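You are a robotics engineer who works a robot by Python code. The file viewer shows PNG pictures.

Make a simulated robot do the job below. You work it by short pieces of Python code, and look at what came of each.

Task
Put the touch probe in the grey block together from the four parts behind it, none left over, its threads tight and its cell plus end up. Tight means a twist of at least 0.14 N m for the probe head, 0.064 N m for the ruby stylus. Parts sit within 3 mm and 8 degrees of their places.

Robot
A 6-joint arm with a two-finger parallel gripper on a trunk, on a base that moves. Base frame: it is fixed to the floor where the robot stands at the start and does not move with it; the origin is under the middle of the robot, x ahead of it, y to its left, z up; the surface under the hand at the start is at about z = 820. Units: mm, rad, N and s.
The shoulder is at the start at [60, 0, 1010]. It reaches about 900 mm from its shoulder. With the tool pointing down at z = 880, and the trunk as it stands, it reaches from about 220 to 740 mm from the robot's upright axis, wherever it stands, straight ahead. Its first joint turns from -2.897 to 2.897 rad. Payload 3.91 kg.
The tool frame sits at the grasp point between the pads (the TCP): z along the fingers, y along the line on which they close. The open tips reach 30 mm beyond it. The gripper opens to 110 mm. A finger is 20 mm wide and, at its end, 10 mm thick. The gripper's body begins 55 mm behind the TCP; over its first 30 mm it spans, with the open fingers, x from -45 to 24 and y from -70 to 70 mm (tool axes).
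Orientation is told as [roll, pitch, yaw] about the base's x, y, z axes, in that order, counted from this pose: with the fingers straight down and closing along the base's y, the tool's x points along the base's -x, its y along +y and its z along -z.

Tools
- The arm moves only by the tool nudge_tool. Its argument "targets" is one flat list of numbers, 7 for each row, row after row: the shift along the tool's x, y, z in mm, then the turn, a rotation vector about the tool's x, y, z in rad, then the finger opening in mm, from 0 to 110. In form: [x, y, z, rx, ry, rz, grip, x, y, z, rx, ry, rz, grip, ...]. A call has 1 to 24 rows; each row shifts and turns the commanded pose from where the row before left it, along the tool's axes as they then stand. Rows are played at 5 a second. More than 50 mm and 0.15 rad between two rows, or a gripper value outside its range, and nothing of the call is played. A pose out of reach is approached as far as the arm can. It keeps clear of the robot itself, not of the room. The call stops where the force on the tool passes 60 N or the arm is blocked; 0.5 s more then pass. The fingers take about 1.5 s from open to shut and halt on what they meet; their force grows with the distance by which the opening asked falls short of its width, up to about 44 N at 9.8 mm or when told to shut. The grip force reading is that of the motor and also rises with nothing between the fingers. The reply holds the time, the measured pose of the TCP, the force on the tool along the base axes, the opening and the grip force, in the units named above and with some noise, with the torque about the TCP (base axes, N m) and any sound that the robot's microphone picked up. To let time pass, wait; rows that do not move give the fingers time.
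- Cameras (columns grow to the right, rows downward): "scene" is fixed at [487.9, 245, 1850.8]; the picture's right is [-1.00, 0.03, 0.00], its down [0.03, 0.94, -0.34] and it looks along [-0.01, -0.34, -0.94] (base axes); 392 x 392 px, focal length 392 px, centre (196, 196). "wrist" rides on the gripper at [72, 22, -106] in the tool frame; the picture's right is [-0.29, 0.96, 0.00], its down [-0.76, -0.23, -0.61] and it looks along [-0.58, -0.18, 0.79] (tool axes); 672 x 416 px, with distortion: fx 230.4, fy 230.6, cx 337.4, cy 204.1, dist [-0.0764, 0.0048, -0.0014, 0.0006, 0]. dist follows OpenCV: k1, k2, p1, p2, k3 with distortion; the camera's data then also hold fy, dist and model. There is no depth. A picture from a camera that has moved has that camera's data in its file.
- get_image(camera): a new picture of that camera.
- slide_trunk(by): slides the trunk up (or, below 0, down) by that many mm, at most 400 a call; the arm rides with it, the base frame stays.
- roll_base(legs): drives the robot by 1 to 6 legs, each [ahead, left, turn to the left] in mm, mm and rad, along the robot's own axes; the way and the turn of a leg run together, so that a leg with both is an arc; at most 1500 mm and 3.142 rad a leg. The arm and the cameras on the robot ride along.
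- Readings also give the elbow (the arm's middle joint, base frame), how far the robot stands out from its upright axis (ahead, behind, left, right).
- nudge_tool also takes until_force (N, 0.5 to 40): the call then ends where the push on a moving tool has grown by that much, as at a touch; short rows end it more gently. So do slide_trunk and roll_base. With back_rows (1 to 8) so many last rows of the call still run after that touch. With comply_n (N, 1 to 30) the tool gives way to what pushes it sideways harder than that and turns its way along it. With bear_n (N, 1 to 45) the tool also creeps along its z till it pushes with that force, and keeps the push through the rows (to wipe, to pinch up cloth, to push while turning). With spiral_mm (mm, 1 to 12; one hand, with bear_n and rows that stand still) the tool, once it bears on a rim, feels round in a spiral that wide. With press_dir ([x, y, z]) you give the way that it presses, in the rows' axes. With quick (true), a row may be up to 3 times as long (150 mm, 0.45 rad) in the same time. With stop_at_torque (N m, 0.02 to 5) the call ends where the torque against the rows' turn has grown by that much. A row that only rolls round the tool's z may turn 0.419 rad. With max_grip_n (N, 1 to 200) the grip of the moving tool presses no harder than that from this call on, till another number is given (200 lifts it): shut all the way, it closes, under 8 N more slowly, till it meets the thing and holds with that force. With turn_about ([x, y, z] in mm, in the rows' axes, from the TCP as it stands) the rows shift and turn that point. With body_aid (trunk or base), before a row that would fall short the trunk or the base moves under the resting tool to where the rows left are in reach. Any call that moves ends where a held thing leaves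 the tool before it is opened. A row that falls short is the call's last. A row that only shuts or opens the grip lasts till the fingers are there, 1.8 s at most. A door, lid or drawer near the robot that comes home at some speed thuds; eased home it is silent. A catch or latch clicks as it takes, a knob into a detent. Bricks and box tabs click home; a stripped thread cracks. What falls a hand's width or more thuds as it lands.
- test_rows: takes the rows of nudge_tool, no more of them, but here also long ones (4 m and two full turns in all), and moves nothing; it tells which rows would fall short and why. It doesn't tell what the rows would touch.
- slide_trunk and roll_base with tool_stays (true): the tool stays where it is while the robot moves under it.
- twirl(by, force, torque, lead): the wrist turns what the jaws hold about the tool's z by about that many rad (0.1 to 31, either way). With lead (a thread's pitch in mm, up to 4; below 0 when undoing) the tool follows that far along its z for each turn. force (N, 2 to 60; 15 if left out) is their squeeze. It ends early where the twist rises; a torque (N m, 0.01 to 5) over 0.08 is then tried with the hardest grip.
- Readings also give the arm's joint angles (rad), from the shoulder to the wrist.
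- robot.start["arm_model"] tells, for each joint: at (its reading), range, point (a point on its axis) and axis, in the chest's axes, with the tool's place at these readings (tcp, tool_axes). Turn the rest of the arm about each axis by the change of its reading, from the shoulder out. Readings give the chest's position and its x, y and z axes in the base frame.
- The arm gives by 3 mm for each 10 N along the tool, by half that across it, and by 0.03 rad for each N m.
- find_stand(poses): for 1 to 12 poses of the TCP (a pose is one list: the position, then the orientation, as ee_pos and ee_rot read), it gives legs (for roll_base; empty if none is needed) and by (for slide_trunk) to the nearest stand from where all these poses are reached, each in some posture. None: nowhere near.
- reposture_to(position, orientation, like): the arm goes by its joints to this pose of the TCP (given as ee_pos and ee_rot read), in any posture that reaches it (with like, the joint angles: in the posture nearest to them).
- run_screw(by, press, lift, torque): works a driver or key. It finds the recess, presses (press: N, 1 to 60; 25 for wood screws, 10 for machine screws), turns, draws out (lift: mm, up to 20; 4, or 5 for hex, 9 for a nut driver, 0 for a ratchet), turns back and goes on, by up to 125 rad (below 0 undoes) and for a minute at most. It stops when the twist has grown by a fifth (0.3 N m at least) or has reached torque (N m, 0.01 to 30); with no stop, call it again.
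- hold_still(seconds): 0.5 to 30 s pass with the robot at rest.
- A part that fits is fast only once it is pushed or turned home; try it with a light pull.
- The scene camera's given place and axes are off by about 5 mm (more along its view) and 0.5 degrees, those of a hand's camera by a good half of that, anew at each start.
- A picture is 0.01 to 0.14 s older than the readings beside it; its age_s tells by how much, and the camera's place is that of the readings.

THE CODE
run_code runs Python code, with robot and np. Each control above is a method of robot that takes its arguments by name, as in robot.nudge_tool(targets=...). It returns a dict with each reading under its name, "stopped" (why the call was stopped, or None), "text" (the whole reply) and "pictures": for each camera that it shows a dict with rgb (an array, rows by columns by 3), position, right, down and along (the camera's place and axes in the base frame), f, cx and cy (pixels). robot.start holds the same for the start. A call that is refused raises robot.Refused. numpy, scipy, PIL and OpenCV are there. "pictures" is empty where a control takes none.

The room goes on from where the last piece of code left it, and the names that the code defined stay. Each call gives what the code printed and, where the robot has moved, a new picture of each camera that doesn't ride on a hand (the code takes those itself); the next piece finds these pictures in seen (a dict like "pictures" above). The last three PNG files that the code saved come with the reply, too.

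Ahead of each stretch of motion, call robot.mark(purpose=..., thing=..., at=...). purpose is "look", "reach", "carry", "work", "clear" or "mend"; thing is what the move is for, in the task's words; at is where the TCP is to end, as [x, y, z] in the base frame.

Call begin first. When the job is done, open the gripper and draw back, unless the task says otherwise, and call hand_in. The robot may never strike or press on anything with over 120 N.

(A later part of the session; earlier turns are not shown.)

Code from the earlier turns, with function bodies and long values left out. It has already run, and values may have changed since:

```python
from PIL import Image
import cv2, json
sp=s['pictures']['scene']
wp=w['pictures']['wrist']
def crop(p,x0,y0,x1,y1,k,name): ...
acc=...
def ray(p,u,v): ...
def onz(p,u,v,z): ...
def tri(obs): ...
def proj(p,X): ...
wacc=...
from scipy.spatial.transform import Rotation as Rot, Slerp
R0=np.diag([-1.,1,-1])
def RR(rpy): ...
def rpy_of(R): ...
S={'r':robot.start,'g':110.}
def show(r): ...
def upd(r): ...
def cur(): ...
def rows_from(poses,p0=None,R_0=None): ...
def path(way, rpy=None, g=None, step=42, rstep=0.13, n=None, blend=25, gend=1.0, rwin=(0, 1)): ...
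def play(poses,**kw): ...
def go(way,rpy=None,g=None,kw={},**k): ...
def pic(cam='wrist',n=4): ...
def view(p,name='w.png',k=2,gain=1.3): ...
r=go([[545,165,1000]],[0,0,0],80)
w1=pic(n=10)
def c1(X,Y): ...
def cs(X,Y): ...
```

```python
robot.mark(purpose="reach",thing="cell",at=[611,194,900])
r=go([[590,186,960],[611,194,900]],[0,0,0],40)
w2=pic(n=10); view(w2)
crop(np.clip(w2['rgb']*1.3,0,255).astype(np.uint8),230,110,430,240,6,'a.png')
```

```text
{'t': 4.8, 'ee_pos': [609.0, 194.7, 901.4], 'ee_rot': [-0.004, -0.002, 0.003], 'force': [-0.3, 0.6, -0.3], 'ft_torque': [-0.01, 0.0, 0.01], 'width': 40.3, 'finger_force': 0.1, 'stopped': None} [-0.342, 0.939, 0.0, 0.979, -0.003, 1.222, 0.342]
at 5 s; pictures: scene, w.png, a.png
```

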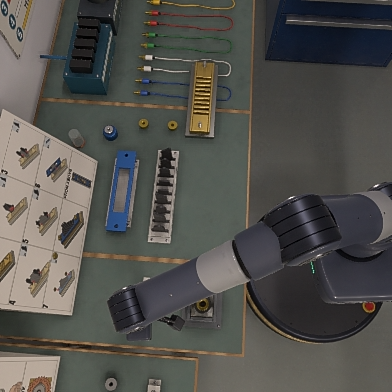

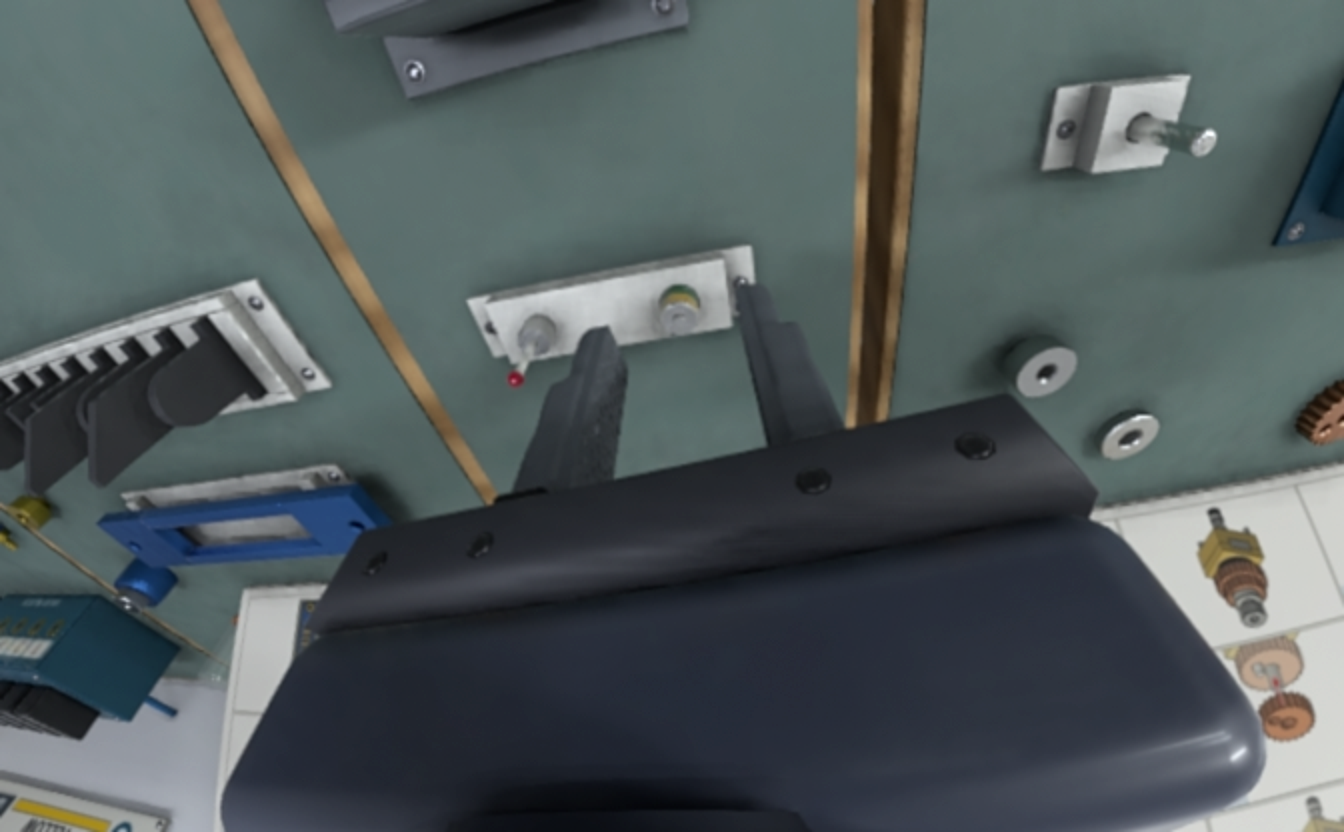

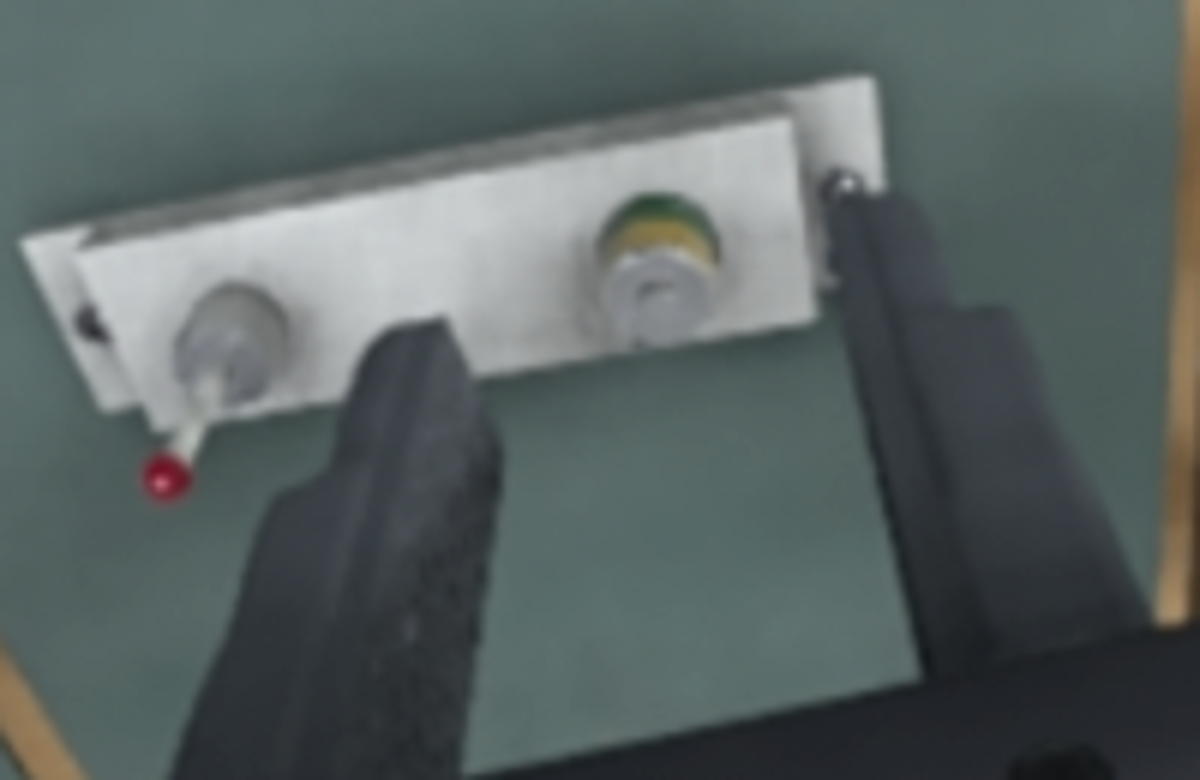

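```python
def gam(p,g=0.55):
    rgb=p['rgb'] if isinstance(p,dict) else p
    return (255*(rgb/255.)**g).astype(np.uint8)
def gridcrop(rgb,x0,y0,x1,y1,k,st=10):
    im=np.array(Image.fromarray(rgb).crop((x0,y0,x1,y1)).resize((int((x1-x0)*k),int((y1-y0)*k)),Image.BICUBIC))
    return im
def toolcam():
    rgt=np.array([-0.29,0.957,0.]);al=np.array([-0.58,-0.176,0.795])
    return None
# camera in tool frame
ps=[robot.get_image(camera='wrist')['pictures']['wrist'] for i in range(4)]
for q in ps: print(q['position'],q['along'],q['right'])
rowA=np.hstack([gridcrop(gam(wp),220,165,280,225,8),gridcrop(gam(w1),242,160,302,220,8),gridcrop(gam(w2),270,152,330,212,8)])
rowB=np.hstack([gridcrop(gam(wp),410,115,470,175,8),gridcrop(gam(w1),385,120,445,180,8),gridcrop(gam(w2),355,130,415,190,8)])
Image.fromarray(np.vstack([rowA,rowB])).save('a.png')
```

```text
[ 536.5  216.5 1007.4] [ 0.5827 -0.178  -0.7929] [ 0.2883  0.9575 -0.003 ]
[ 536.5  216.5 1007.4] [ 0.5827 -0.178  -0.7929] [ 0.2883  0.9575 -0.003 ]
[ 536.5  216.5 1007.4] [ 0.5827 -0.178  -0.7929] [ 0.2883  0.9575 -0.003 ]
[ 536.5  216.5 1007.4] [ 0.5827 -0.178  -0.7929] [ 0.2883  0.9575 -0.003 ]
at 5 s; pictures: a.png
```

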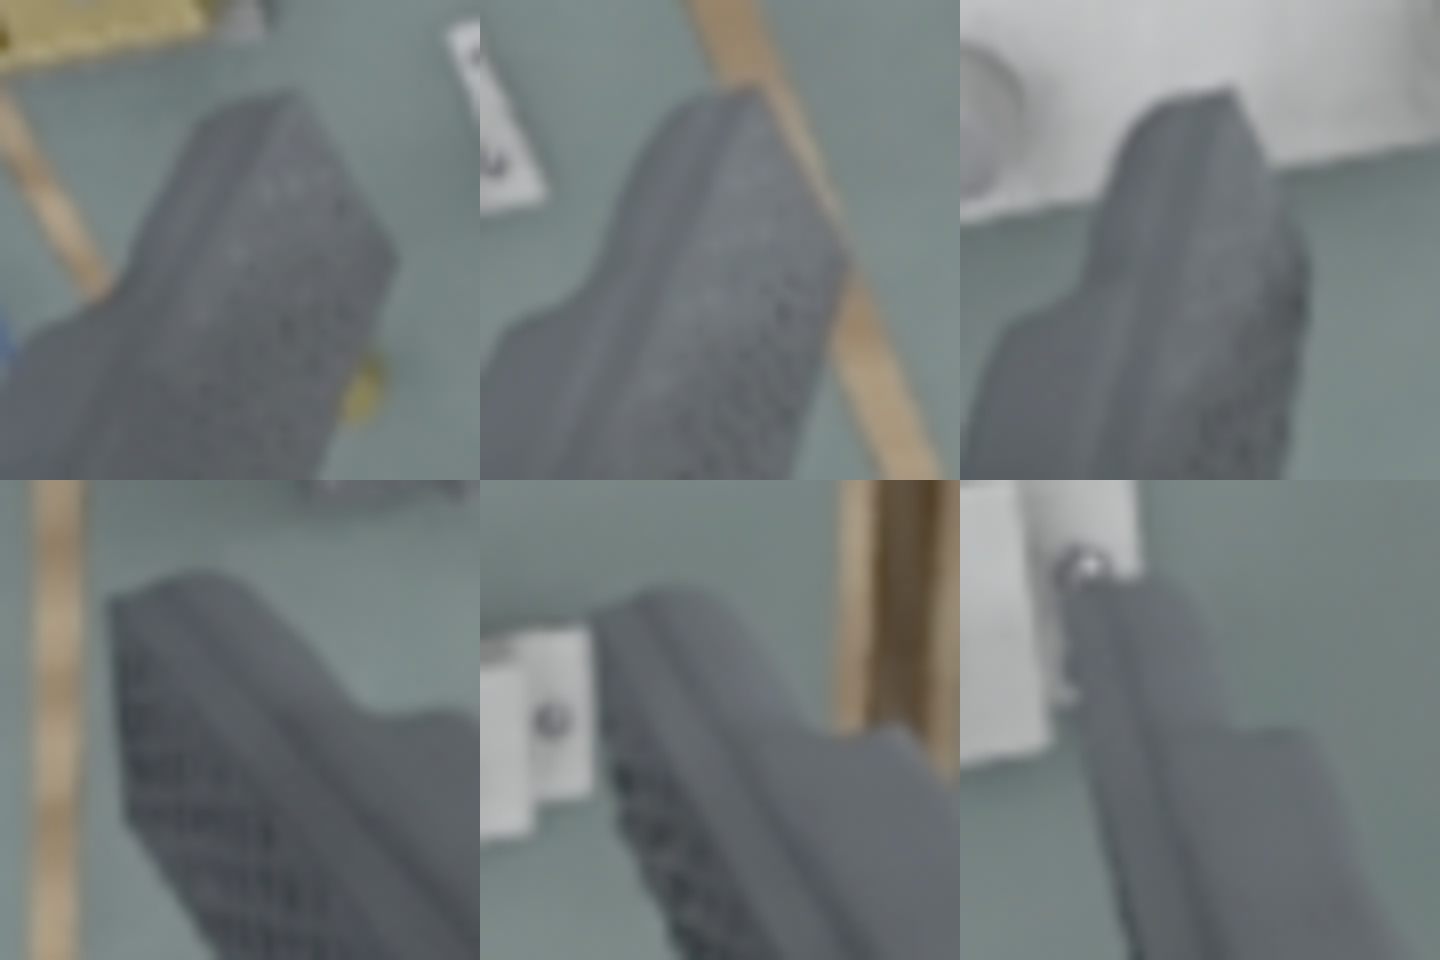

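```python
from scipy.optimize import least_squares
# nominal camera in tool frame
def cam_in_tool(p,r):
    R=RR(r['ee_rot']); return R.T@(p['position']-np.array(r['ee_pos'])), np.array([R.T@p[k] for k in ['right','down','along']])
print(cam_in_tool(robot.start['pictures']['wrist'],robot.start)); print(cam_in_tool(w2,S['r']))
cpos=np.array([72.,22,-106]); al=np.array([-0.581,-0.177,0.795]); al/=np.linalg.norm(al)
rg=np.cross(al,[0,0,1.]); rg/=np.linalg.norm(rg); 
if rg[1]<0: rg=-rg
CR=np.array([rg,np.cross(al,rg),al]); print(CR)
def tcam(x=np.zeros(6)):
    Rm=Rot.from_rotvec(x[3:6]).as_matrix(); A=CR@Rm.T
    return dict(position=cpos+x[:3],right=A[0],down=A[1],along=A[2],f=w2['f'],fy=w2['fy'],cx=w2['cx'],cy=w2['cy'],dist=w2['dist'])
FO=[(1,-55.05,257.1,176.25),(-1,-55.05,270,197.5),(1,-40.05,277.25,170.6),(-1,-40.05,288.25,191.9),(1,-20.1,304.4,163),(-1,-20.1,313.75,183.9),
(1,55.05,423.4,130),(-1,55.05,425.6,157.5),(1,40.05,399.1,136.9),(-1,40.05,401.9,162.5),(1,20.1,367.75,143.75)]
def fres(x,hw=10,zt=30):
    c=tcam(x); return np.concatenate([proj(c,[s*hw,y,zt])[0]-[u,v] for s,y,u,v in FO])
print(fres(np.zeros(6)).reshape(-1,2).round(1))
o=least_squares(lambda x:np.r_[fres(x,x[6],x[7])/0.4,x[:3]/2.5,x[3:6]/0.004,(x[6]-10)/1,(x[7]-30)/1],np.r_[np.zeros(6),10,30])
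print(o.x.round(4),fres(o.x,o.x[6],o.x[7]).round(1))
```

```text
(array([  72.87162703,   22.56159738, -105.71825905]), array([[-0.29095641,  0.95670879, -0.00132246],
       [-0.76097594, -0.2322725 , -0.60577599],
       [-0.57972842, -0.1752897 ,  0.7956323 ]]))
(array([  72.22212912,   21.59264794, -106.23187667]), array([[-2.91164616e-01,  9.56637469e-01, -2.44205616e-04],
       [-7.60332963e-01, -2.31607658e-01, -6.06858977e-01],
       [-5.80576415e-01, -1.76569616e-01,  7.94775375e-01]]))
[[-0.29142367  0.95659409  0.        ]
 [-0.76014461 -0.2315759  -0.60708548]
 [-0.58073437 -0.17691908  0.79463654]]
[[-0.1  2.4]
 [ 0.1  3.3]
 [-0.8  2.4]
 [ 0.3  4.1]
 [-0.6  2.1]
 [ 0.5  5.4]
 [-4.5  3.3]
 [-3.8  4.1]
 [-4.5  2.9]
 [-2.7  4.9]
 [-4.5  4.7]]
[-3.21310e+00 -2.44750e+00  2.04440e+00  6.00000e-04 -1.60000e-03
 -3.50000e-03  9.07160e+00  2.96729e+01] [ 0.  -0.2 -0.7 -0.5 -0.1 -0.3  0.1  0.1  0.8 -0.7  1.1  1.2  0.1 -0.1
  0.2 -0.8 -0.5 -0.3  0.6  0.1 -1.4  1.6]
at 5 s; pictures: none, as the robot has not moved
```

```python
al=np.array([-0.5807,-0.1763,0.7947]); al/=np.linalg.norm(al)
rg=-np.cross(al,[0,0,1.]); rg/=np.linalg.norm(rg); rg*=np.sign(rg[1])
CR=np.array([rg,np.cross(al,rg),al])
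def toolpose(p):
    A=np.array([p['right'],p['down'],p['along']]); R=A.T@CR
    U,_,Vt=np.linalg.svd(R); R=U@Vt
    return np.array(p['position'])-R@cpos,R
for p in (wp,w1,w2):
    t,R=toolpose(p); print(t.round(2),rpy_of(R).round(4))
def corr(p,x,d=np.zeros(6)):
    t,R=toolpose(p); t=t+d[:3]; R=Rot.from_rotvec(d[3:]).as_matrix()@R
    c=tcam(x); q=dict(p); q['position']=t+R@c['position']
    for k in ['right','down','along']: q[k]=R@c[k]
    return q
def corrs(p,x):
    q=dict(p); q['position']=p['position']+x[:3]; Rm=Rot.from_rotvec(x[3:6]).as_matrix()
    for k in ['right','down','along']: q[k]=Rm@p[k]
    return q
def c2(X,Y): return (230+X/6,110+Y/6)
V={'w0':wp,'w1':w1,'w2':w2,'s':sp}
OBS={
'cell':{'w1':c1(897,393),'w2':c2(657,297),'s':cs(312,535)},
'ruby':{'w1':c1(382,598),'w2':c2(167,478),'s':cs(322,298)},
'scL':{'w1':c1(192,433),'w2':c2(93,324),'s':cs(349,225)},
'scR':{'w1':c1(1090,275),'w2':c2(843,187),'s':cs(305,635)},
'bore':{'w1':(265+566/9,327/9),'w0':(420+600/7,30+500/7),'s':cs(833,443)},
'ps1':{'w1':(265+325/9,792/9),'w0':(420+220/7,30+595/7),'w2':(415/2,71/2),'s':cs(694,293)},
'ps2':{'w1':(265+1012/9,645/9),'w2':(662/2,5/2),'s':cs(661,613)},
'ring1':{'w1':(986/2,355/2),'w0':(420+886/7,30+975/7),'w2':(1046/2,372/2),'s':(556/5,240+720/5)},
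'ring2':{'w1':(1055/2,402/2),'w0':(1126/2,369/2),'w2':(1131/2,437/2)},
'pin':{'w1':(1062/2,219/2),'w2':(1203/2,142/2),'w0':(1149/2,262/2)},
'rs1':{'w1':(463/2,312/2),'w2':(255/2,302/2),'s':(500/3,720/3)},
'rs2':{'w1':(487/2,360/2),'w2':(308/2,373/2),'s':(455/3,718/3)},
'head':{'w1':(115+283/12,240+452/12),'s':(50+469/8,100+233/8),'w0':(1142/4,120+485/4),'w2':(127/2,604/2)},
'stripTR':{'w1':c1(1045,203),'w2':c2(792,118)},
'stripBR':{'w1':c1(1062,430),'w2':c2(817,320)},
'stripTL':{'w1':c1(208,345),'w2':c2(75,250)},
'tabTL':{'w1':c1(113,330),'w2':c2(17,242),'s':cs(408,208)},
'tabTR':{'w1':c1(1140,150),'w2':c2(875,76),'s':cs(360,666)},
}
def BA(prn=True):
    names=list(OBS); vs=[k for k in V if k!='s']
    X0=[tri([(V[k],*uv) for k,uv in OBS[n].items()])[0] for n in names]
    def unpack(z):
        cams={k:corr(V[k],z[:6],z[15+6*i:21+6*i]) for i,k in enumerate(vs)}; cams['s']=corrs(sp,z[9:15])
        return cams,z[15+6*len(vs):].reshape(-1,3)
    def res(z):
        cams,X=unpack(z); c=tcam(z[:6])
        out=[np.concatenate([proj(c,[s*z[6],y+np.sign(y)*z[8],z[7]])[0]-[u,v] for s,y,u,v in FO])/0.5,z[:3]/2.5,z[3:6]/0.004,[(z[6]-10)/1,(z[7]-30)/0.7,z[8]/0.7],z[9:12]/6,z[12:15]/0.009]
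        d=z[15:15+6*len(vs)].reshape(-1,6); out+=[(d[:,:3]/0.4).ravel(),(d[:,3:]/0.0012).ravel()]
        for n,x in zip(names,X):
            for k,uv in OBS[n].items(): out.append((proj(cams[k],x)[0]-uv)/0.35)
        return np.concatenate(out)
    z0=np.r_[np.zeros(6),10,30,0,np.zeros(6+6*len(vs)),np.ravel(X0)]
    o=least_squares(res,z0,loss='soft_l1',f_scale=2.,x_scale='jac'); cams,X=unpack(o.x)
    C=np.sqrt(np.diag(np.linalg.inv(o.jac.T@o.jac)))
    if prn:
        print('mount',o.x[:9].round(4),C[:9].round(4)); print('scene',o.x[9:15].round(4))
        sd=C[15+6*len(vs):].reshape(-1,3)
        for n,x,s in zip(names,X,sd): print(n,x.round(1),s.round(1),{k:(proj(cams[k],x)[0]-uv).round(1).tolist() for k,uv in OBS[n].items()})
    return o.x[:6],o.x[9:15],dict(zip(names,X)),cams
MX,SX,PT,CAMS=BA()
```

```text
[ 391.41  -66.4  1173.8 ] [-0.0003  0.      0.0005]
[ 545.65  164.03 1000.17] [ 0.0004  0.0017 -0.0031]
[608.76 194.27 901.63] [-0.0038 -0.002   0.0023]
mount [-5.58100e-01 -1.41660e+00 -6.48800e-01  2.90000e-03 -8.10000e-03
  8.00000e-04  9.33140e+00  2.99405e+01  1.19700e+00] [0.6327 0.3527 1.1376 0.0021 0.0027 0.0018 0.1485 0.6782 0.3089]
scene [ 7.83300e-01 -2.13200e+00 -1.19463e+01  4.80000e-03 -2.80000e-03
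 -3.10000e-03]
cell [614.6 192.7 849.6] [1.3 0.5 2.7] {'w1': [0.4, 0.5], 'w2': [-0.2, -0.4], 's': [-0.3, -0.2]}
ruby [608.9 133.7 873.5] [0.9 0.7 1.7] {'w1': [0.0, 0.2], 'w2': [-0.0, -0.1], 's': [-0.1, 0.0]}
scL [605.9 108.3 827. ] [1.  0.9 2. ] {'w1': [-0.2, 0.1], 'w2': [0.2, 0.0], 's': [0.5, -0.0]}
scR [618.6 218.7 824.3] [1.4 0.5 3. ] {'w1': [0.1, -0.2], 'w2': [-0.1, 0.2], 's': [0.0, 0.3]}
bore [473.8 178.2 919.1] [0.6 0.4 1.6] {'w1': [0.1, -0.1], 'w0': [-0.1, 0.3], 's': [0.1, -0.3]}
ps1 [511.7 130.4 824.5] [0.7 0.5 1.5] {'w1': [0.2, -0.4], 'w0': [0.0, -0.4], 'w2': [-0.2, 0.3], 's': [-0.6, 0.1]}
ps2 [521.1 215.3 825.4] [0.7 0.5 2.4] {'w1': [-0.6, 0.4], 'w2': [0.3, -0.2], 's': [0.1, -0.1]}
ring1 [690.5 344.2 840.9] [1.4 1.  1.9] {'w1': [0.1, 0.2], 'w0': [-0.2, -0.2], 'w2': [-0.0, -0.0], 's': [0.0, -0.0]}
ring2 [758.7 409.1 833.7] [3.4 2.9 3.2] {'w1': [-0.1, -0.0], 'w0': [0.4, 0.1], 'w2': [-0.1, -0.0]}
pin [594.2 366.8 861.5] [1.  1.5 2. ] {'w1': [0.1, -0.1], 'w2': [-0.0, -0.0], 'w0': [-0.1, 0.2]}
rs1 [560.5   7.6 825.9] [0.9 1.4 1.8] {'w1': [-0.5, -0.3], 'w2': [0.2, 0.3], 's': [0.1, 0.7]}
rs2 [600.1   2.9 825. ] [1.  1.2 1.7] {'w1': [-0.2, 0.1], 'w2': [0.1, 0.0], 's': [0.1, 0.2]}
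head [ 720.5 -314.1  854.6] [1.5 1.5 1.9] {'w1': [0.0, -0.7], 's': [-0.0, -0.2], 'w0': [0.2, 0.5], 'w2': [-0.1, 0.1]}
stripTR [603.8 214.2 832.7] [1.8 0.5 4.4] {'w1': [0.1, -0.3], 'w2': [-0.1, 0.2]}
stripBR [632.6 211.  834.1] [2.8 0.5 5. ] {'w1': [-0.0, -0.2], 'w2': [0.0, 0.1]}
stripTL [591.7 116.7 835.5] [1.  0.9 2.2] {'w1': [-0.0, 0.1], 'w2': [0.0, -0.1]}
tabTL [590.8 104.  826.2] [0.9 0.9 1.9] {'w1': [0.0, 0.4], 'w2': [-0.0, -0.3], 's': [-0.1, 0.0]}
tabTR [603.2 226.1 827.6] [1.3 0.5 3.1] {'w1': [-0.1, -0.1], 'w2': [0.1, 0.0], 's': [0.0, -0.2]}
at 5 s; pictures: none, as the robot has not moved
```

```python
def cur():
    return toolpose(robot.get_image(camera='wrist')['pictures']['wrist'])
def pose():
    t,R=cur(); print('pose',t.round(2),rpy_of(R).round(4)); return t,R
def mark_pts(p,pts,name,box,k,g=0.7,circles=[]):
    x0,y0,x1,y1=box
    im=np.ascontiguousarray(gridcrop(gam(p,g),x0,y0,x1,y1,k))
    for X in pts:
        u=(proj(p,X)[0]-[x0,y0])*k; cv2.drawMarker(im,(int(u[0]),int(u[1])),(255,0,0),cv2.MARKER_CROSS,12,1)
    for c,rad in circles:
        a=np.linspace(0,2*np.pi,48,endpoint=False); P=np.array(c)+rad*np.c_[np.cos(a),np.sin(a),0*a]
        for u in (proj(p,P)-[x0,y0])*k: cv2.circle(im,(int(round(u[0])),int(round(u[1]))),1,(255,0,255),-1)
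    Image.fromarray(im).save(name); return im
robot.mark(purpose="reach",thing="cell",at=[615,193,867.5])
r=go([[615,193,885],[615,193,867.5]],[0,0,0],28,step=10,kw=dict(until_force=4))
pose()
w3=pic(n=10); q=corr(w3,MX)
mark_pts(q,[[615,193,849]],'a.png',(240,120,420,230),7,circles=[([615,193,847.5],7.2),([615,193,835],7.2)]);
```

```text
{'t': 7.0, 'ee_pos': [617.2, 194.5, 865.5], 'ee_rot': [0.002, 0.005, 0.002], 'force': [0.0, -0.4, 0.6], 'ft_torque': [0.03, -0.01, 0.01], 'width': 28.0, 'finger_force': 0.0, 'stopped': None} [-0.333, 1.004, 0.0, 0.967, 0.003, 1.173, 0.33]
pose [615.44 193.24 865.84] [0.0007 0.002  0.0023]
at 7 s; pictures: scene, a.png
```

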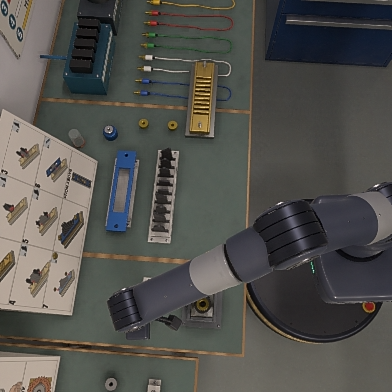

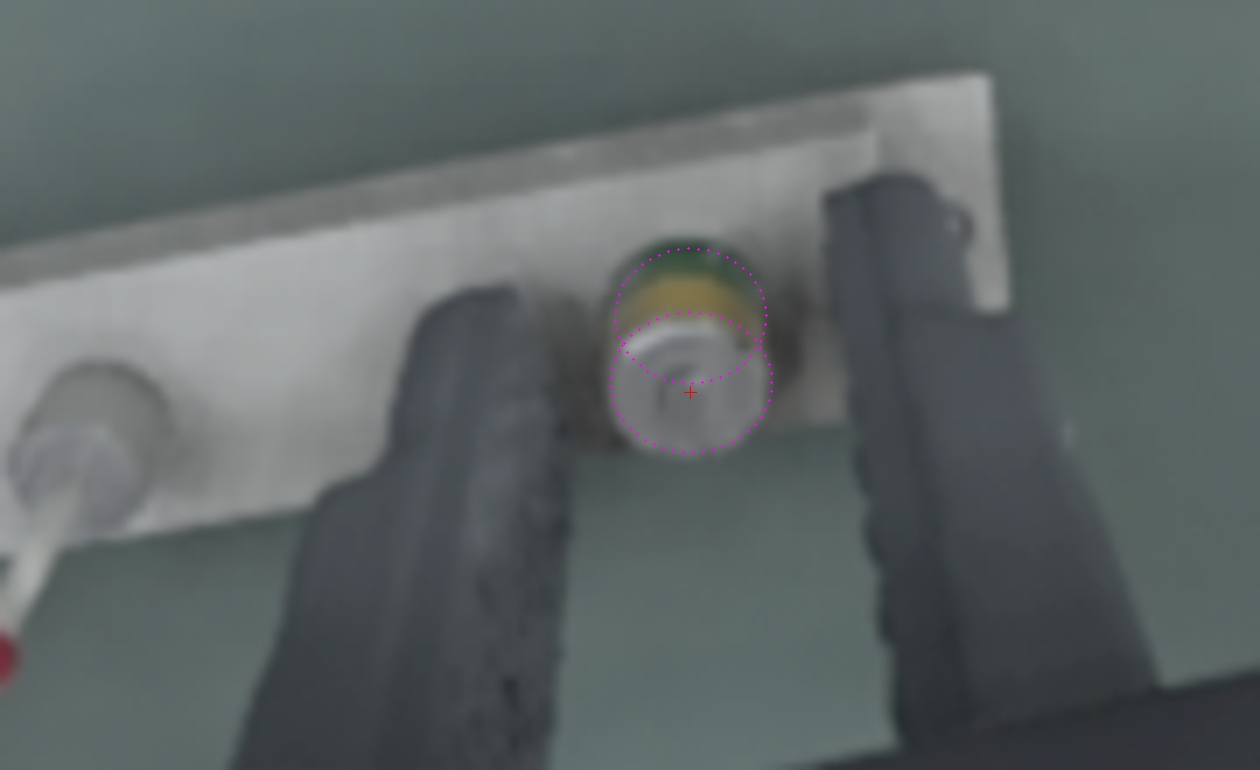

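```python
def grip(g,n=1,**kw):
    r=upd(robot.nudge_tool(targets=[0,0,0,0,0,0,float(g)]*n,**kw)); S['g']=g; show(r); return r
r=grip(0,max_grip_n=18)
w3b=pic(n=8); pose()
crop(gam(w3b,0.7),240,120,420,230,7,'a.png')
```

```text
{'t': 8.4, 'ee_pos': [616.9, 194.1, 865.5], 'ee_rot': [0.002, 0.001, 0.002], 'force': [-0.1, 0.2, -0.3], 'ft_torque': [0.01, -0.01, -0.01], 'width': 13.4, 'finger_force': 16.3, 'stopped': None} [-0.333, 1.002, 0.0, 0.972, 0.005, 1.168, 0.328]
pose [615.4  194.29 865.61] [0.0041 0.0029 0.005 ]
at 8 s; pictures: scene, a.png
```

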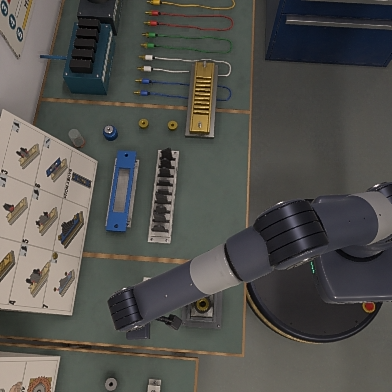

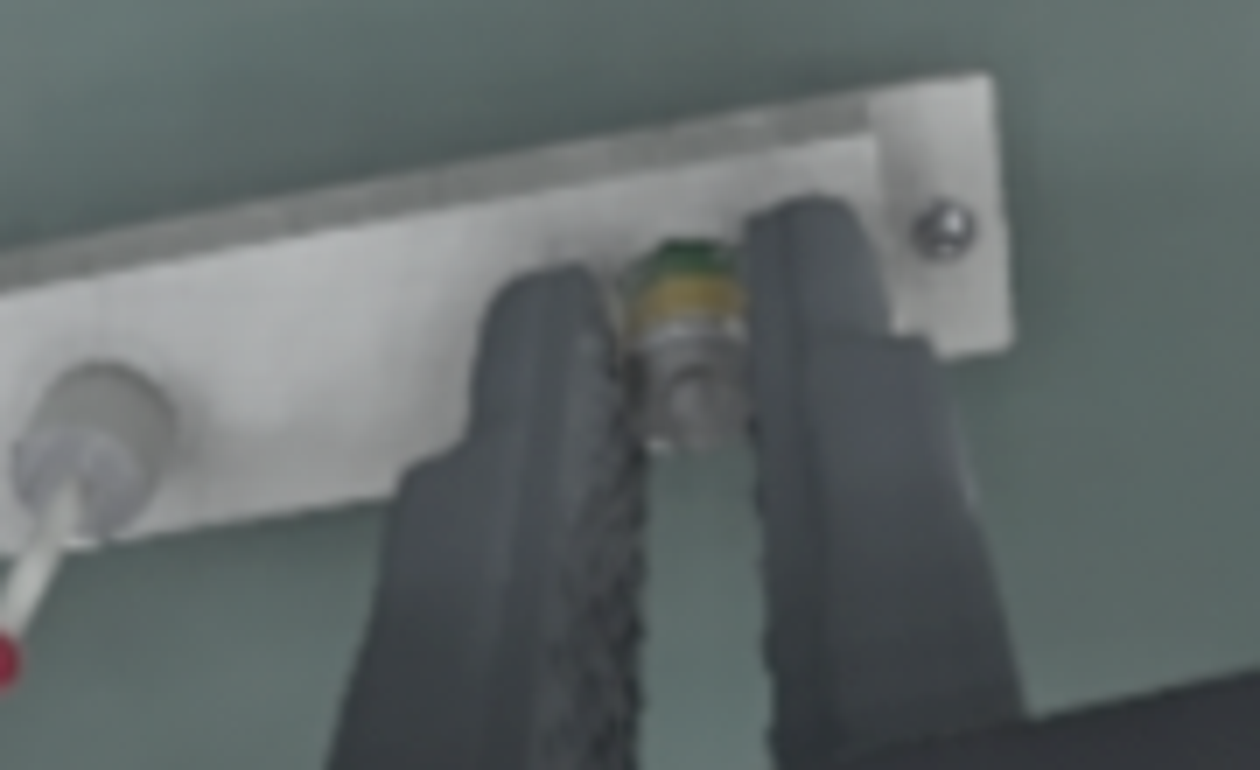

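```python
S['cmd']=(np.array([616.0,193.9,865.6]),RR([0.002,0.0027,0.003]))
def cur(): return S['cmd'][0].copy(),S['cmd'][1].copy()
LOG=[]
def meas():
    a=toolpose(robot.get_image(camera='wrist')['pictures']['wrist']); r=S['r']
    return a,(np.array(r['ee_pos']),RR(r['ee_rot']))
def pose():
    a,b=meas(); c=S['cmd']
    print('cmd',c[0].round(2),rpy_of(c[1]).round(4),'| cam',a[0].round(2),rpy_of(a[1]).round(4),'| read',b[0],rpy_of(b[1]).round(3))
    LOG.append((c,a,b)); return a
def resync(keepR=True):
    a,b=meas(); R=S['cmd'][1] if keepR else Rot.from_matrix([a[1],b[1]]).mean().as_matrix()
    S['cmd']=((a[0]+b[0])/2,R)
def play(poses,**kw):
    rows=rows_from(poses); r=None
    for i in range(0,len(rows),7*24):
        r=upd(robot.nudge_tool(targets=rows[i:i+7*24],**kw))
        if r['stopped']: break
    S['g']=poses[-1][2]; show(r)
    S['cmd']=(np.array(poses[-1][0],float),poses[-1][1])
    if r['stopped'] or 'bear_n' in kw or 'comply_n' in kw: resync(); print(r['text'].split('\n')[0], '|', r['text'].split('\n')[-1])
    return r
robot.mark(purpose="carry",thing="cell",at=[474,178.5,972])
p0,_=cur()
P=[(p0+[0,0,d],cur()[1],0) for d in (4,12,24)]
S['cmd_save']=S['cmd']; S['cmd']=(P[-1][0],P[-1][1])
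P2=path([[612,193.5,990],[480,179,992],[474,178.5,972]],[0,0,0],0,blend=55,step=36)
S['cmd']=S['cmd_save']
r=play(P+P2); pose()
w4=pic(n=10); view(w4); q=corr(w4,MX)
mark_pts(q,[],'a.png',(250,90,420,230),7,circles=[([473.8,178.2,919],7.5),([473.8,178.2,919],14)]);
```

```text
{'t': 11.3, 'ee_pos': [473.9, 177.6, 973.5], 'ee_rot': [0.002, 0.001, 0.002], 'force': [-0.4, -0.8, 0.1], 'ft_torque': [-0.03, -0.01, 0.01], 'width': 13.4, 'finger_force': 16.5, 'stopped': None} [-0.405, 0.515, 0.0, 1.473, 0.005, 1.152, 0.401]
cmd [474.  178.5 972. ] [0. 0. 0.] | cam [471.58 177.91 973.34] [0.0049 0.0007 0.0025] | read [473.9 177.6 973.5] [0.002 0.001 0.002]
at 11 s; pictures: scene, w.png, a.png
```

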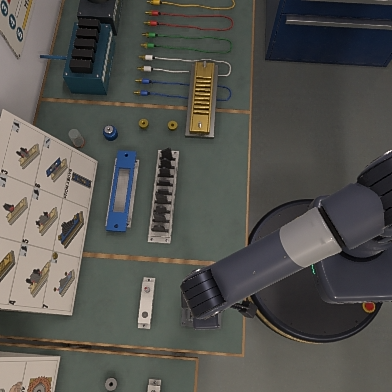

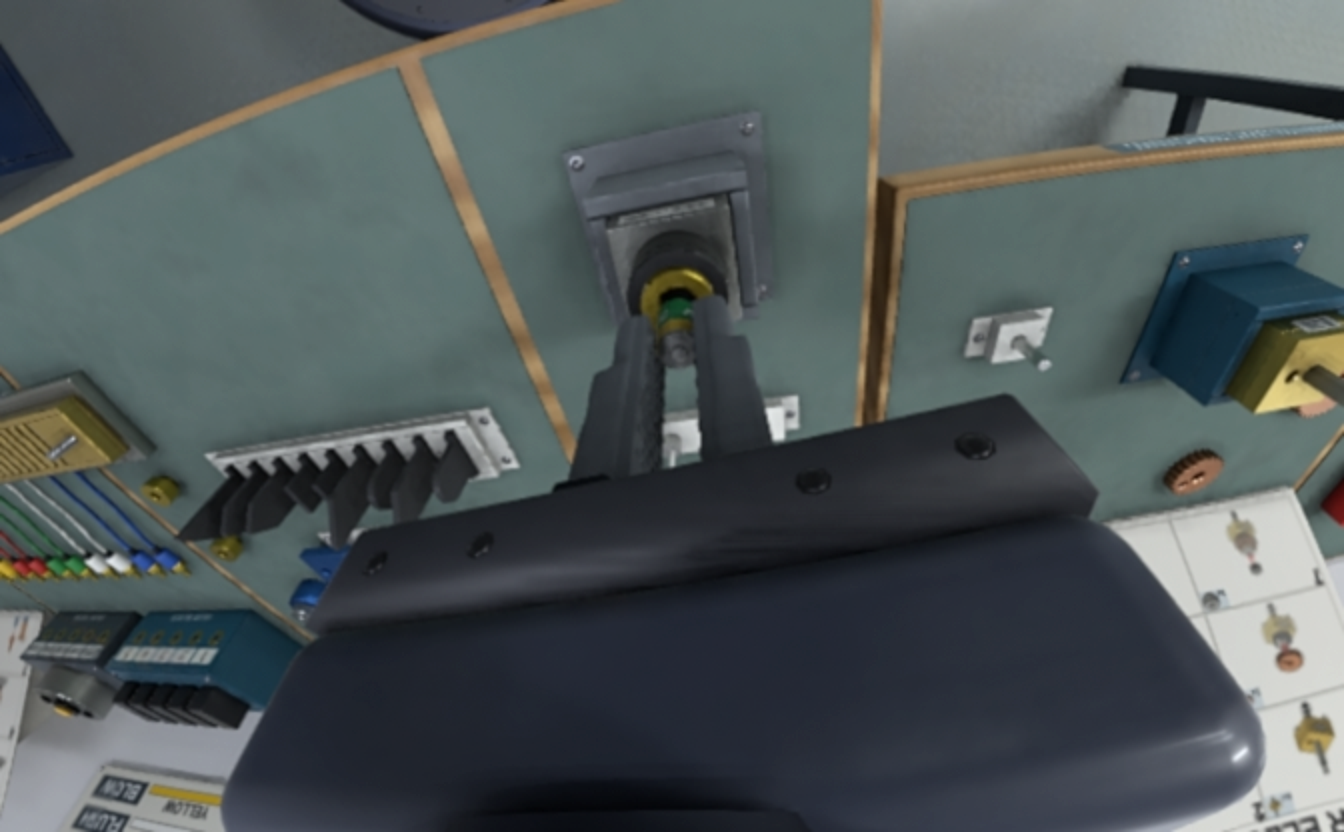

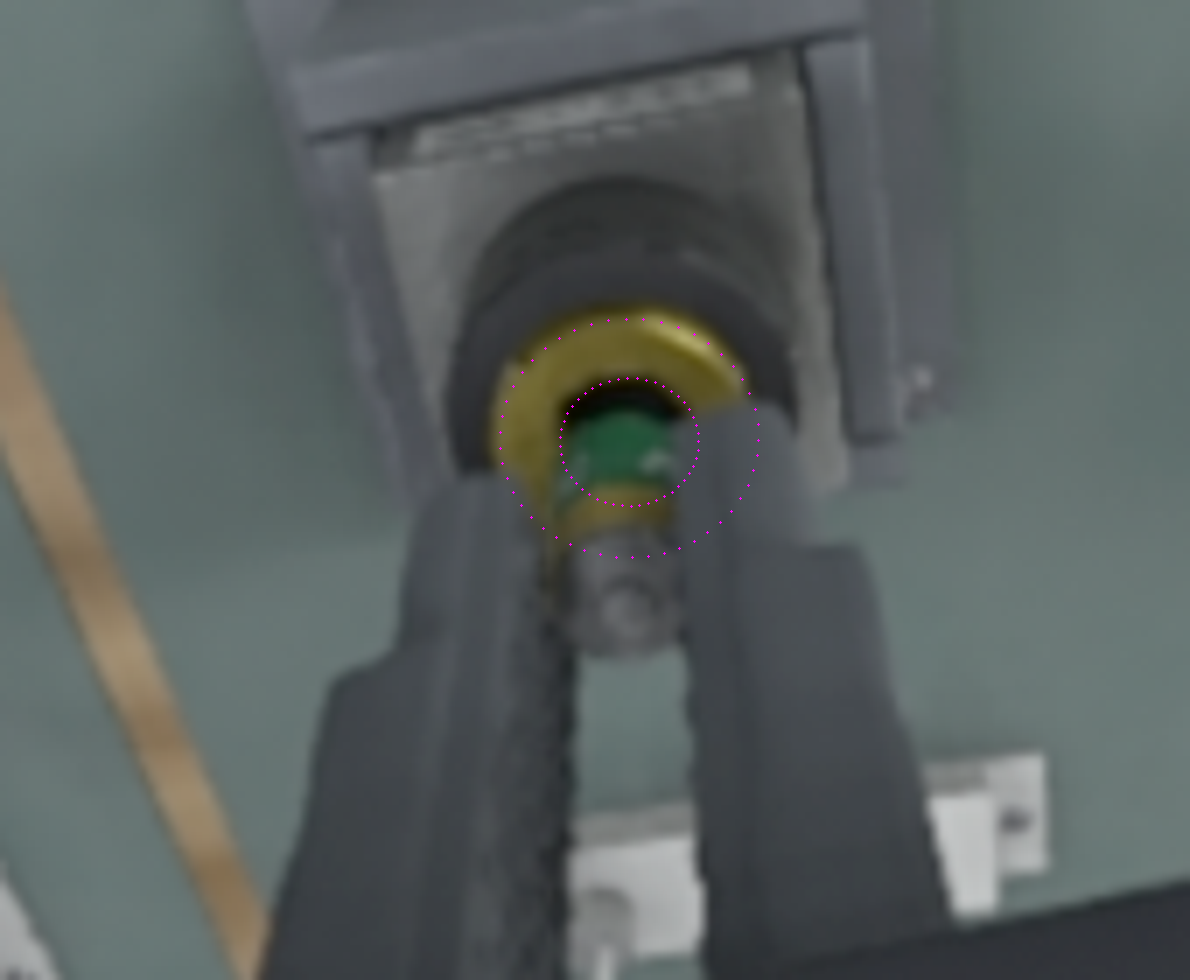

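```python
def c3(X,Y): return (240+X/7,120+Y/7)
def c4(X,Y): return (250+X/7,90+Y/7)
V['w3']=w3; V['w4']=w4
OBS['cell']['w3']=c3(686,397); OBS['stripTR']['w3']=c3(876,132); OBS['tabTR']['w3']=c3(990,72); OBS['scR']['w3']=c3(941,230)
OBS['scR']['w4']=c4(1016,820); OBS['ps2']['w4']=c4(918,388); OBS['pin']['w4']=(1044/2,363/2); OBS['rs1']['w4']=(485/2,421/2); OBS['rs2']['w4']=(508/2,460/2)
OBS['bore']['w4']=c4(623,445); OBS['tabTR']['w4']=c4(1046,752); OBS['stripTR']['w4']=c4(997,790)
OBS['ps3']={'w4':(575/2,161/2),'w0':(420+245/7,30+263/7),'s':cs(993,316)}
OBS['ps4']={'w4':(747/2,127/2),'w0':(420+581/7,30+207/7),'s':cs(979,637)}
OBS['sqTL']={'w4':c4(374,177),'w1':(265+222/9,65/9),'s':cs(742,347)}
crop(gam(w3,0.8),150,0,672,260,2.5,'a.png')
import inspect
def BA(prn=True,only=None):
    names=list(OBS); vs=[k for k in V if k!='s']
    X0=[tri([(V[k],*uv) for k,uv in OBS[n].items()])[0] for n in names]
    def unpack(z):
        cams={k:corr(V[k],z[:6],z[15+6*i:21+6*i]) for i,k in enumerate(vs)}; cams['s']=corrs(sp,z[9:15])
        return cams,z[15+6*len(vs):].reshape(-1,3)
    def res(z):
        cams,X=unpack(z); c=tcam(z[:6])
        out=[(proj(c,[[s*z[6],y+np.sign(y)*z[8],z[7]] for s,y,u,v in FO])-[[u,v] for s,y,u,v in FO]).ravel()/0.5,z[:3]/2.5,z[3:6]/0.004,[(z[6]-10)/1,(z[7]-30)/0.7,z[8]/0.7],z[9:12]/6,z[12:15]/0.009]
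        d=z[15:15+6*len(vs)].reshape(-1,6); out+=[(d[:,:3]/0.7).ravel(),(d[:,3:]/0.002).ravel()]
        for k in cams:
            idx=[i for i,n in enumerate(names) if k in OBS[n]]
            if idx: out.append((proj(cams[k],X[idx])-[OBS[names[i]][k] for i in idx]).ravel()/0.35)
        return np.concatenate(out)
    z0=np.r_[np.zeros(6),10,30,0,np.zeros(6+6*len(vs)),np.ravel(X0)]
    o=least_squares(res,z0,loss='soft_l1',f_scale=2.,x_scale='jac',max_nfev=40); cams,X=unpack(o.x)
    C=np.sqrt(np.diag(np.linalg.inv(o.jac.T@o.jac)))
    if prn:
        print('mount',o.x[:9].round(4),C[:9].round(4)); print('scene',o.x[9:15].round(4))
        sd=C[15+6*len(vs):].reshape(-1,3)
        for n,x,s in zip(names,X,sd):
            if only is None or n in only: print(n,x.round(1),s.round(1),{k:(proj(cams[k],x)[0]-uv).round(1).tolist() for k,uv in OBS[n].items()})
    return o.x[:6],o.x[9:15],dict(zip(names,X)),cams
np.set_printoptions(suppress=True,linewidth=160)
MX,SX,PT,CAMS=BA()
def tool_of(c):
    t=tcam(MX); A=np.array([c[k] for k in ['right','down','along']]); B=np.array([t[k] for k in ['right','down','along']])
    R=A.T@B; return c['position']-R@t['position'],R
for k in CAMS:
    if k!='s': t,R=tool_of(CAMS[k]); print(k,t.round(2),rpy_of(R).round(4))
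t3,R3=tool_of(CAMS['w3']); print('cell in tool',R3.T@(PT['cell']-t3))
tc=tcam(MX); print('held nub',onz(tc,*c4(628,605),(R3.T@(PT['cell']-t3))[2]))
t4,R4=tool_of(CAMS['w4']); print('bore in tool',R4.T@(PT['bore']-t4))
```

```text
mount [-0.8906 -1.4768 -0.7945  0.0028 -0.0057  0.0002  9.3214 29.953   1.1901] [0.6391 0.4086 1.1369 0.0023 0.0028 0.0019 0.148  0.678  0.3082]
scene [ -0.3302  -1.8517 -10.7746   0.0047  -0.0032  -0.0025]
cell [613.9 193.1 850.9] [1.3 0.6 2.5] {'w1': [0.8, 0.7], 'w2': [0.0, -0.0], 's': [-0.3, -0.1], 'w3': [-0.3, -0.3]}
ruby [608.7 133.7 873.2] [1.  0.7 1.8] {'w1': [0.1, 0.2], 'w2': [-0.1, -0.2], 's': [-0.2, 0.0]}
scL [605.6 108.3 826.6] [1.  0.9 2.1] {'w1': [-0.1, 0.1], 'w2': [0.1, 0.0], 's': [0.4, -0.0]}
scR [617.5 218.6 825.8] [1.1 0.5 2.2] {'w1': [0.2, -0.1], 'w2': [-0.4, 0.3], 's': [0.2, 0.1], 'w3': [0.1, -0.1], 'w4': [0.1, -0.2]}
bore [473.5 177.8 920.1] [0.7 0.5 1.5] {'w1': [-0.2, -0.1], 'w0': [-0.1, 0.6], 's': [-0.1, -0.6], 'w4': [0.4, -0.1]}
ps1 [511.3 130.3 824.4] [0.7 0.6 1.6] {'w1': [0.3, -0.5], 'w0': [-0.0, -0.4], 'w2': [-0.2, 0.3], 's': [-0.7, 0.1]}
ps2 [520.6 215.4 825.7] [0.7 0.5 1.7] {'w1': [-0.4, 0.4], 'w2': [0.5, -0.3], 's': [0.0, -0.2], 'w4': [-0.3, 0.0]}
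ring1 [690.2 344.6 840.2] [1.4 1.  2. ] {'w1': [0.2, 0.1], 'w0': [-0.2, -0.2], 'w2': [-0.0, -0.0], 's': [0.0, -0.1]}
ring2 [758.8 409.9 832.5] [3.7 3.2 3.5] {'w1': [-0.0, -0.1], 'w0': [0.4, 0.1], 'w2': [-0.1, -0.0]}
pin [593.5 366.3 861.9] [1.  1.1 1.8] {'w1': [-0.1, -0.1], 'w2': [-0.0, -0.1], 'w0': [-0.2, 0.3], 'w4': [0.2, -0.0]}
rs1 [560.3   7.3 825.7] [0.9 1.1 1.7] {'w1': [-0.6, -0.3], 'w2': [0.1, 0.3], 's': [0.0, 0.6], 'w4': [0.1, -0.0]}
rs2 [599.7   3.3 825.3] [1.  1.1 1.7] {'w1': [-0.0, 0.1], 'w2': [0.1, 0.1], 's': [0.1, 0.3], 'w4': [-0.2, -0.1]}
head [ 720.7 -314.5  854. ] [1.6 1.8 2.1] {'w1': [-0.1, -0.6], 's': [-0.1, -0.0], 'w0': [0.1, 0.6], 'w2': [-0.0, 0.1]}
stripTR [602.9 214.5 833.1] [1.1 0.5 2.2] {'w1': [0.4, -0.5], 'w2': [0.0, -0.1], 'w3': [-0.0, 0.3], 'w4': [-0.5, 0.0]}
stripBR [632.8 211.1 832.7] [2.7 0.5 4.9] {'w1': [-0.0, -0.3], 'w2': [0.0, 0.2]}
stripTL [591.5 116.6 834.9] [1.  1.  2.2] {'w1': [-0.0, 0.1], 'w2': [0.0, -0.1]}
tabTL [590.5 104.  825.9] [0.9 0.9 2. ] {'w1': [0.1, 0.4], 'w2': [-0.0, -0.3], 's': [-0.2, -0.0]}
tabTR [603.5 226.3 824.9] [1.  0.5 2.1] {'w1': [-0.3, -0.3], 'w2': [-0.0, -0.1], 's': [-0.2, -0.2], 'w3': [0.3, 0.1], 'w4': [-0.1, 0.2]}
ps3 [425.  138.8 825.1] [0.8 0.6 1.9] {'w4': [0.2, 0.4], 'w0': [-0.0, -1.0], 's': [0.3, -0.3]}
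ps4 [434.6 224.7 825.7] [0.8 0.7 2.1] {'w4': [-0.0, -0.1], 'w0': [0.0, 0.1], 's': [-0.2, -0.1]}
sqTL [446.7 155.3 888.8] [0.7 0.5 1.8] {'w4': [-0.1, 0.0], 'w1': [-0.0, 0.2], 's': [20.9, 0.9]}
w0 [ 391.79  -66.59 1174.25] [-0.0007 -0.0016  0.0006]
w1 [ 545.02  163.87 1000.44] [ 0.0019  0.0027 -0.0038]
w2 [608.65 194.45 901.26] [-0.0047 -0.0018  0.003 ]
w3 [615.39 193.62 865.8 ] [0.0013 0.0018 0.0018]
w4 [471.97 177.73 973.15] [0.004  0.0003 0.0017]
cell in tool [ 1.50330859 -0.55366022 14.88725857]
held nub [ 1.11159677  0.60656413 14.88725857]
bore in tool [-1.59852828 -0.15972541 53.08486257]
at 11 s; pictures: a.png
```

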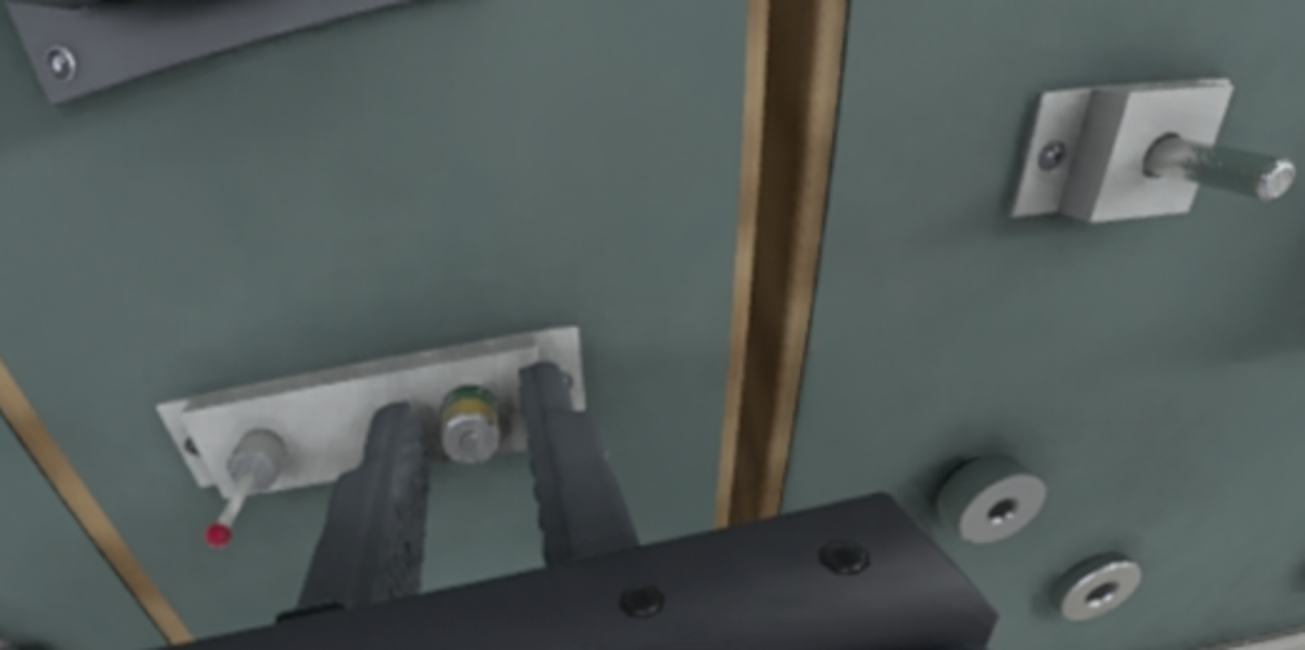

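```python
del OBS['sqTL']['s']
p0,R_=cur()
robot.mark(purpose="carry",thing="cell",at=[475.5,178.1,951])
P=[(p0+[dx,dy,-dz],R_,0) for dx,dy,dz in [(0.9,-0.2,3),(1.5,-0.4,6),(1.5,-0.4,9),(1.5,-0.4,12),(1.5,-0.4,15),(1.5,-0.4,18),(1.5,-0.4,20.5)]]
r=play(P,until_force=3); pose()
w5=pic(n=8); crop(gam(w5,0.7),250,90,420,230,7,'a.png')
```

```text
{'t': 13.1, 'ee_pos': [474.9, 178.9, 952.9], 'ee_rot': [0.002, 0.003, 0.002], 'force': [-1.9, -1.1, -0.3], 'ft_torque': [-0.08, 0.06, 0.0], 'width': 13.4, 'finger_force': 15.8, 'stopped': None} [-0.403, 0.55, 0.0, 1.491, 0.005, 1.103, 0.4]
cmd [475.5 178.1 951.5] [0. 0. 0.] | cam [473.4  177.22 951.32] [0.0026 0.0017 0.0034] | read [474.9 178.9 952.9] [0.002 0.003 0.002]
at 13 s; pictures: scene, a.png
```

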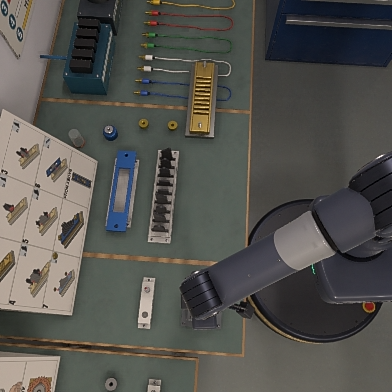

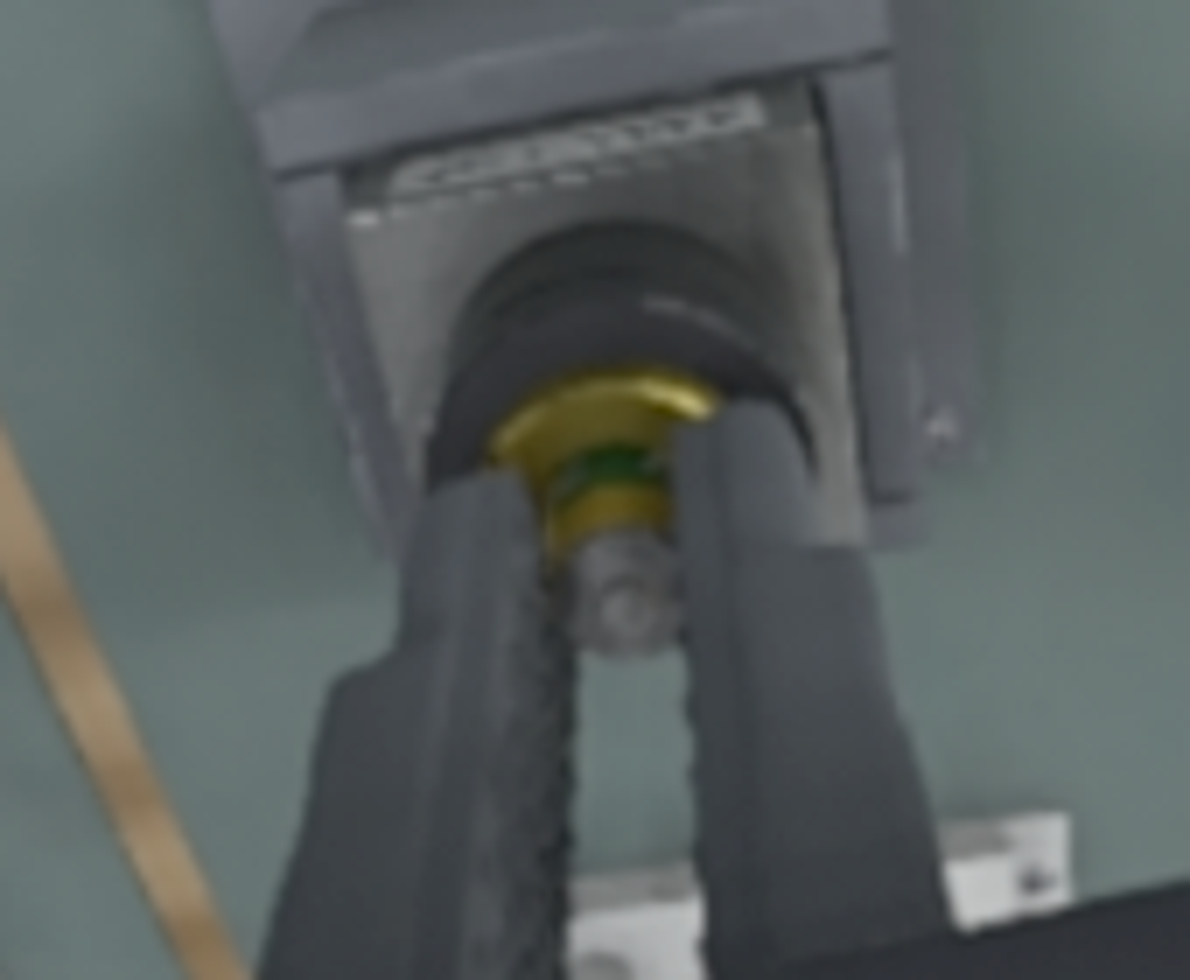

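```python
p0,R_=cur()
robot.mark(purpose="clear",thing="cell",at=[475,178,985])
P=[(p0+[-0.4,-0.2,0],R_,20),(p0+[-0.4,-0.2,0],R_,26),(p0+[-0.4,-0.2,4],R_,32),(p0+[-0.4,-0.2,16],R_,42),(p0+[-0.4,-0.2,28],R_,52),(p0+[-0.4,-0.2,34],R_,60)]
r=play(P); print(r['text']); pose()
w6=pic(n=8); crop(gam(w6,0.7),250,70,420,210,7,'a.png'); view(w6)
```

```text
{'t': 15.1, 'ee_pos': [474.4, 178.5, 985.6], 'ee_rot': [-0.001, -0.001, 0.001], 'force': [0.0, 0.5, 0.0], 'ft_torque': [-0.01, 0.02, -0.01], 'width': 60.2, 'finger_force': 0.0, 'stopped': None} [-0.407, 0.501, 0.0, 1.449, -0.002, 1.19, 0.405]
t: 15.1
ee_pos: [474.4, 178.5, 985.6]
ee_rot: [-0.001, -0.001, 0.001]
force: [0.0, 0.5, 0.0]
ft_torque: [-0.01, 0.02, -0.01]
width: 60.2
finger_force: 0.0
joint angles: [-0.407, 0.501, 0.0, 1.449, -0.002, 1.19, 0.405]
elbow: [196.9, 60.8, 1343.6]
joints allow a turn about the tool's z of: [2.618, -3.316]
trunk travel left (down, up): [-450.0, 140.0]
robot x, y, heading: [-0.8, -2.0, -0.001]
stands out: [525.0, 296.0, 296.0, 296.0]
chest position: [0.6, 0.5, 1009.9]
chest axes: [[1.0, 0.0, -0.0006], [0.0, 1.0, -0.0008], [0.0006, 0.0008, 1.0]]
cmd [475.1 177.9 985.5] [0. 0. 0.] | cam [473.82 178.29 985.73] [-0.002 -0.004 -0.   ] | read [474.4 178.5 985.6] [-0.001 -0.001  0.001]
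at 15 s; pictures: scene, a.png, w.png
```

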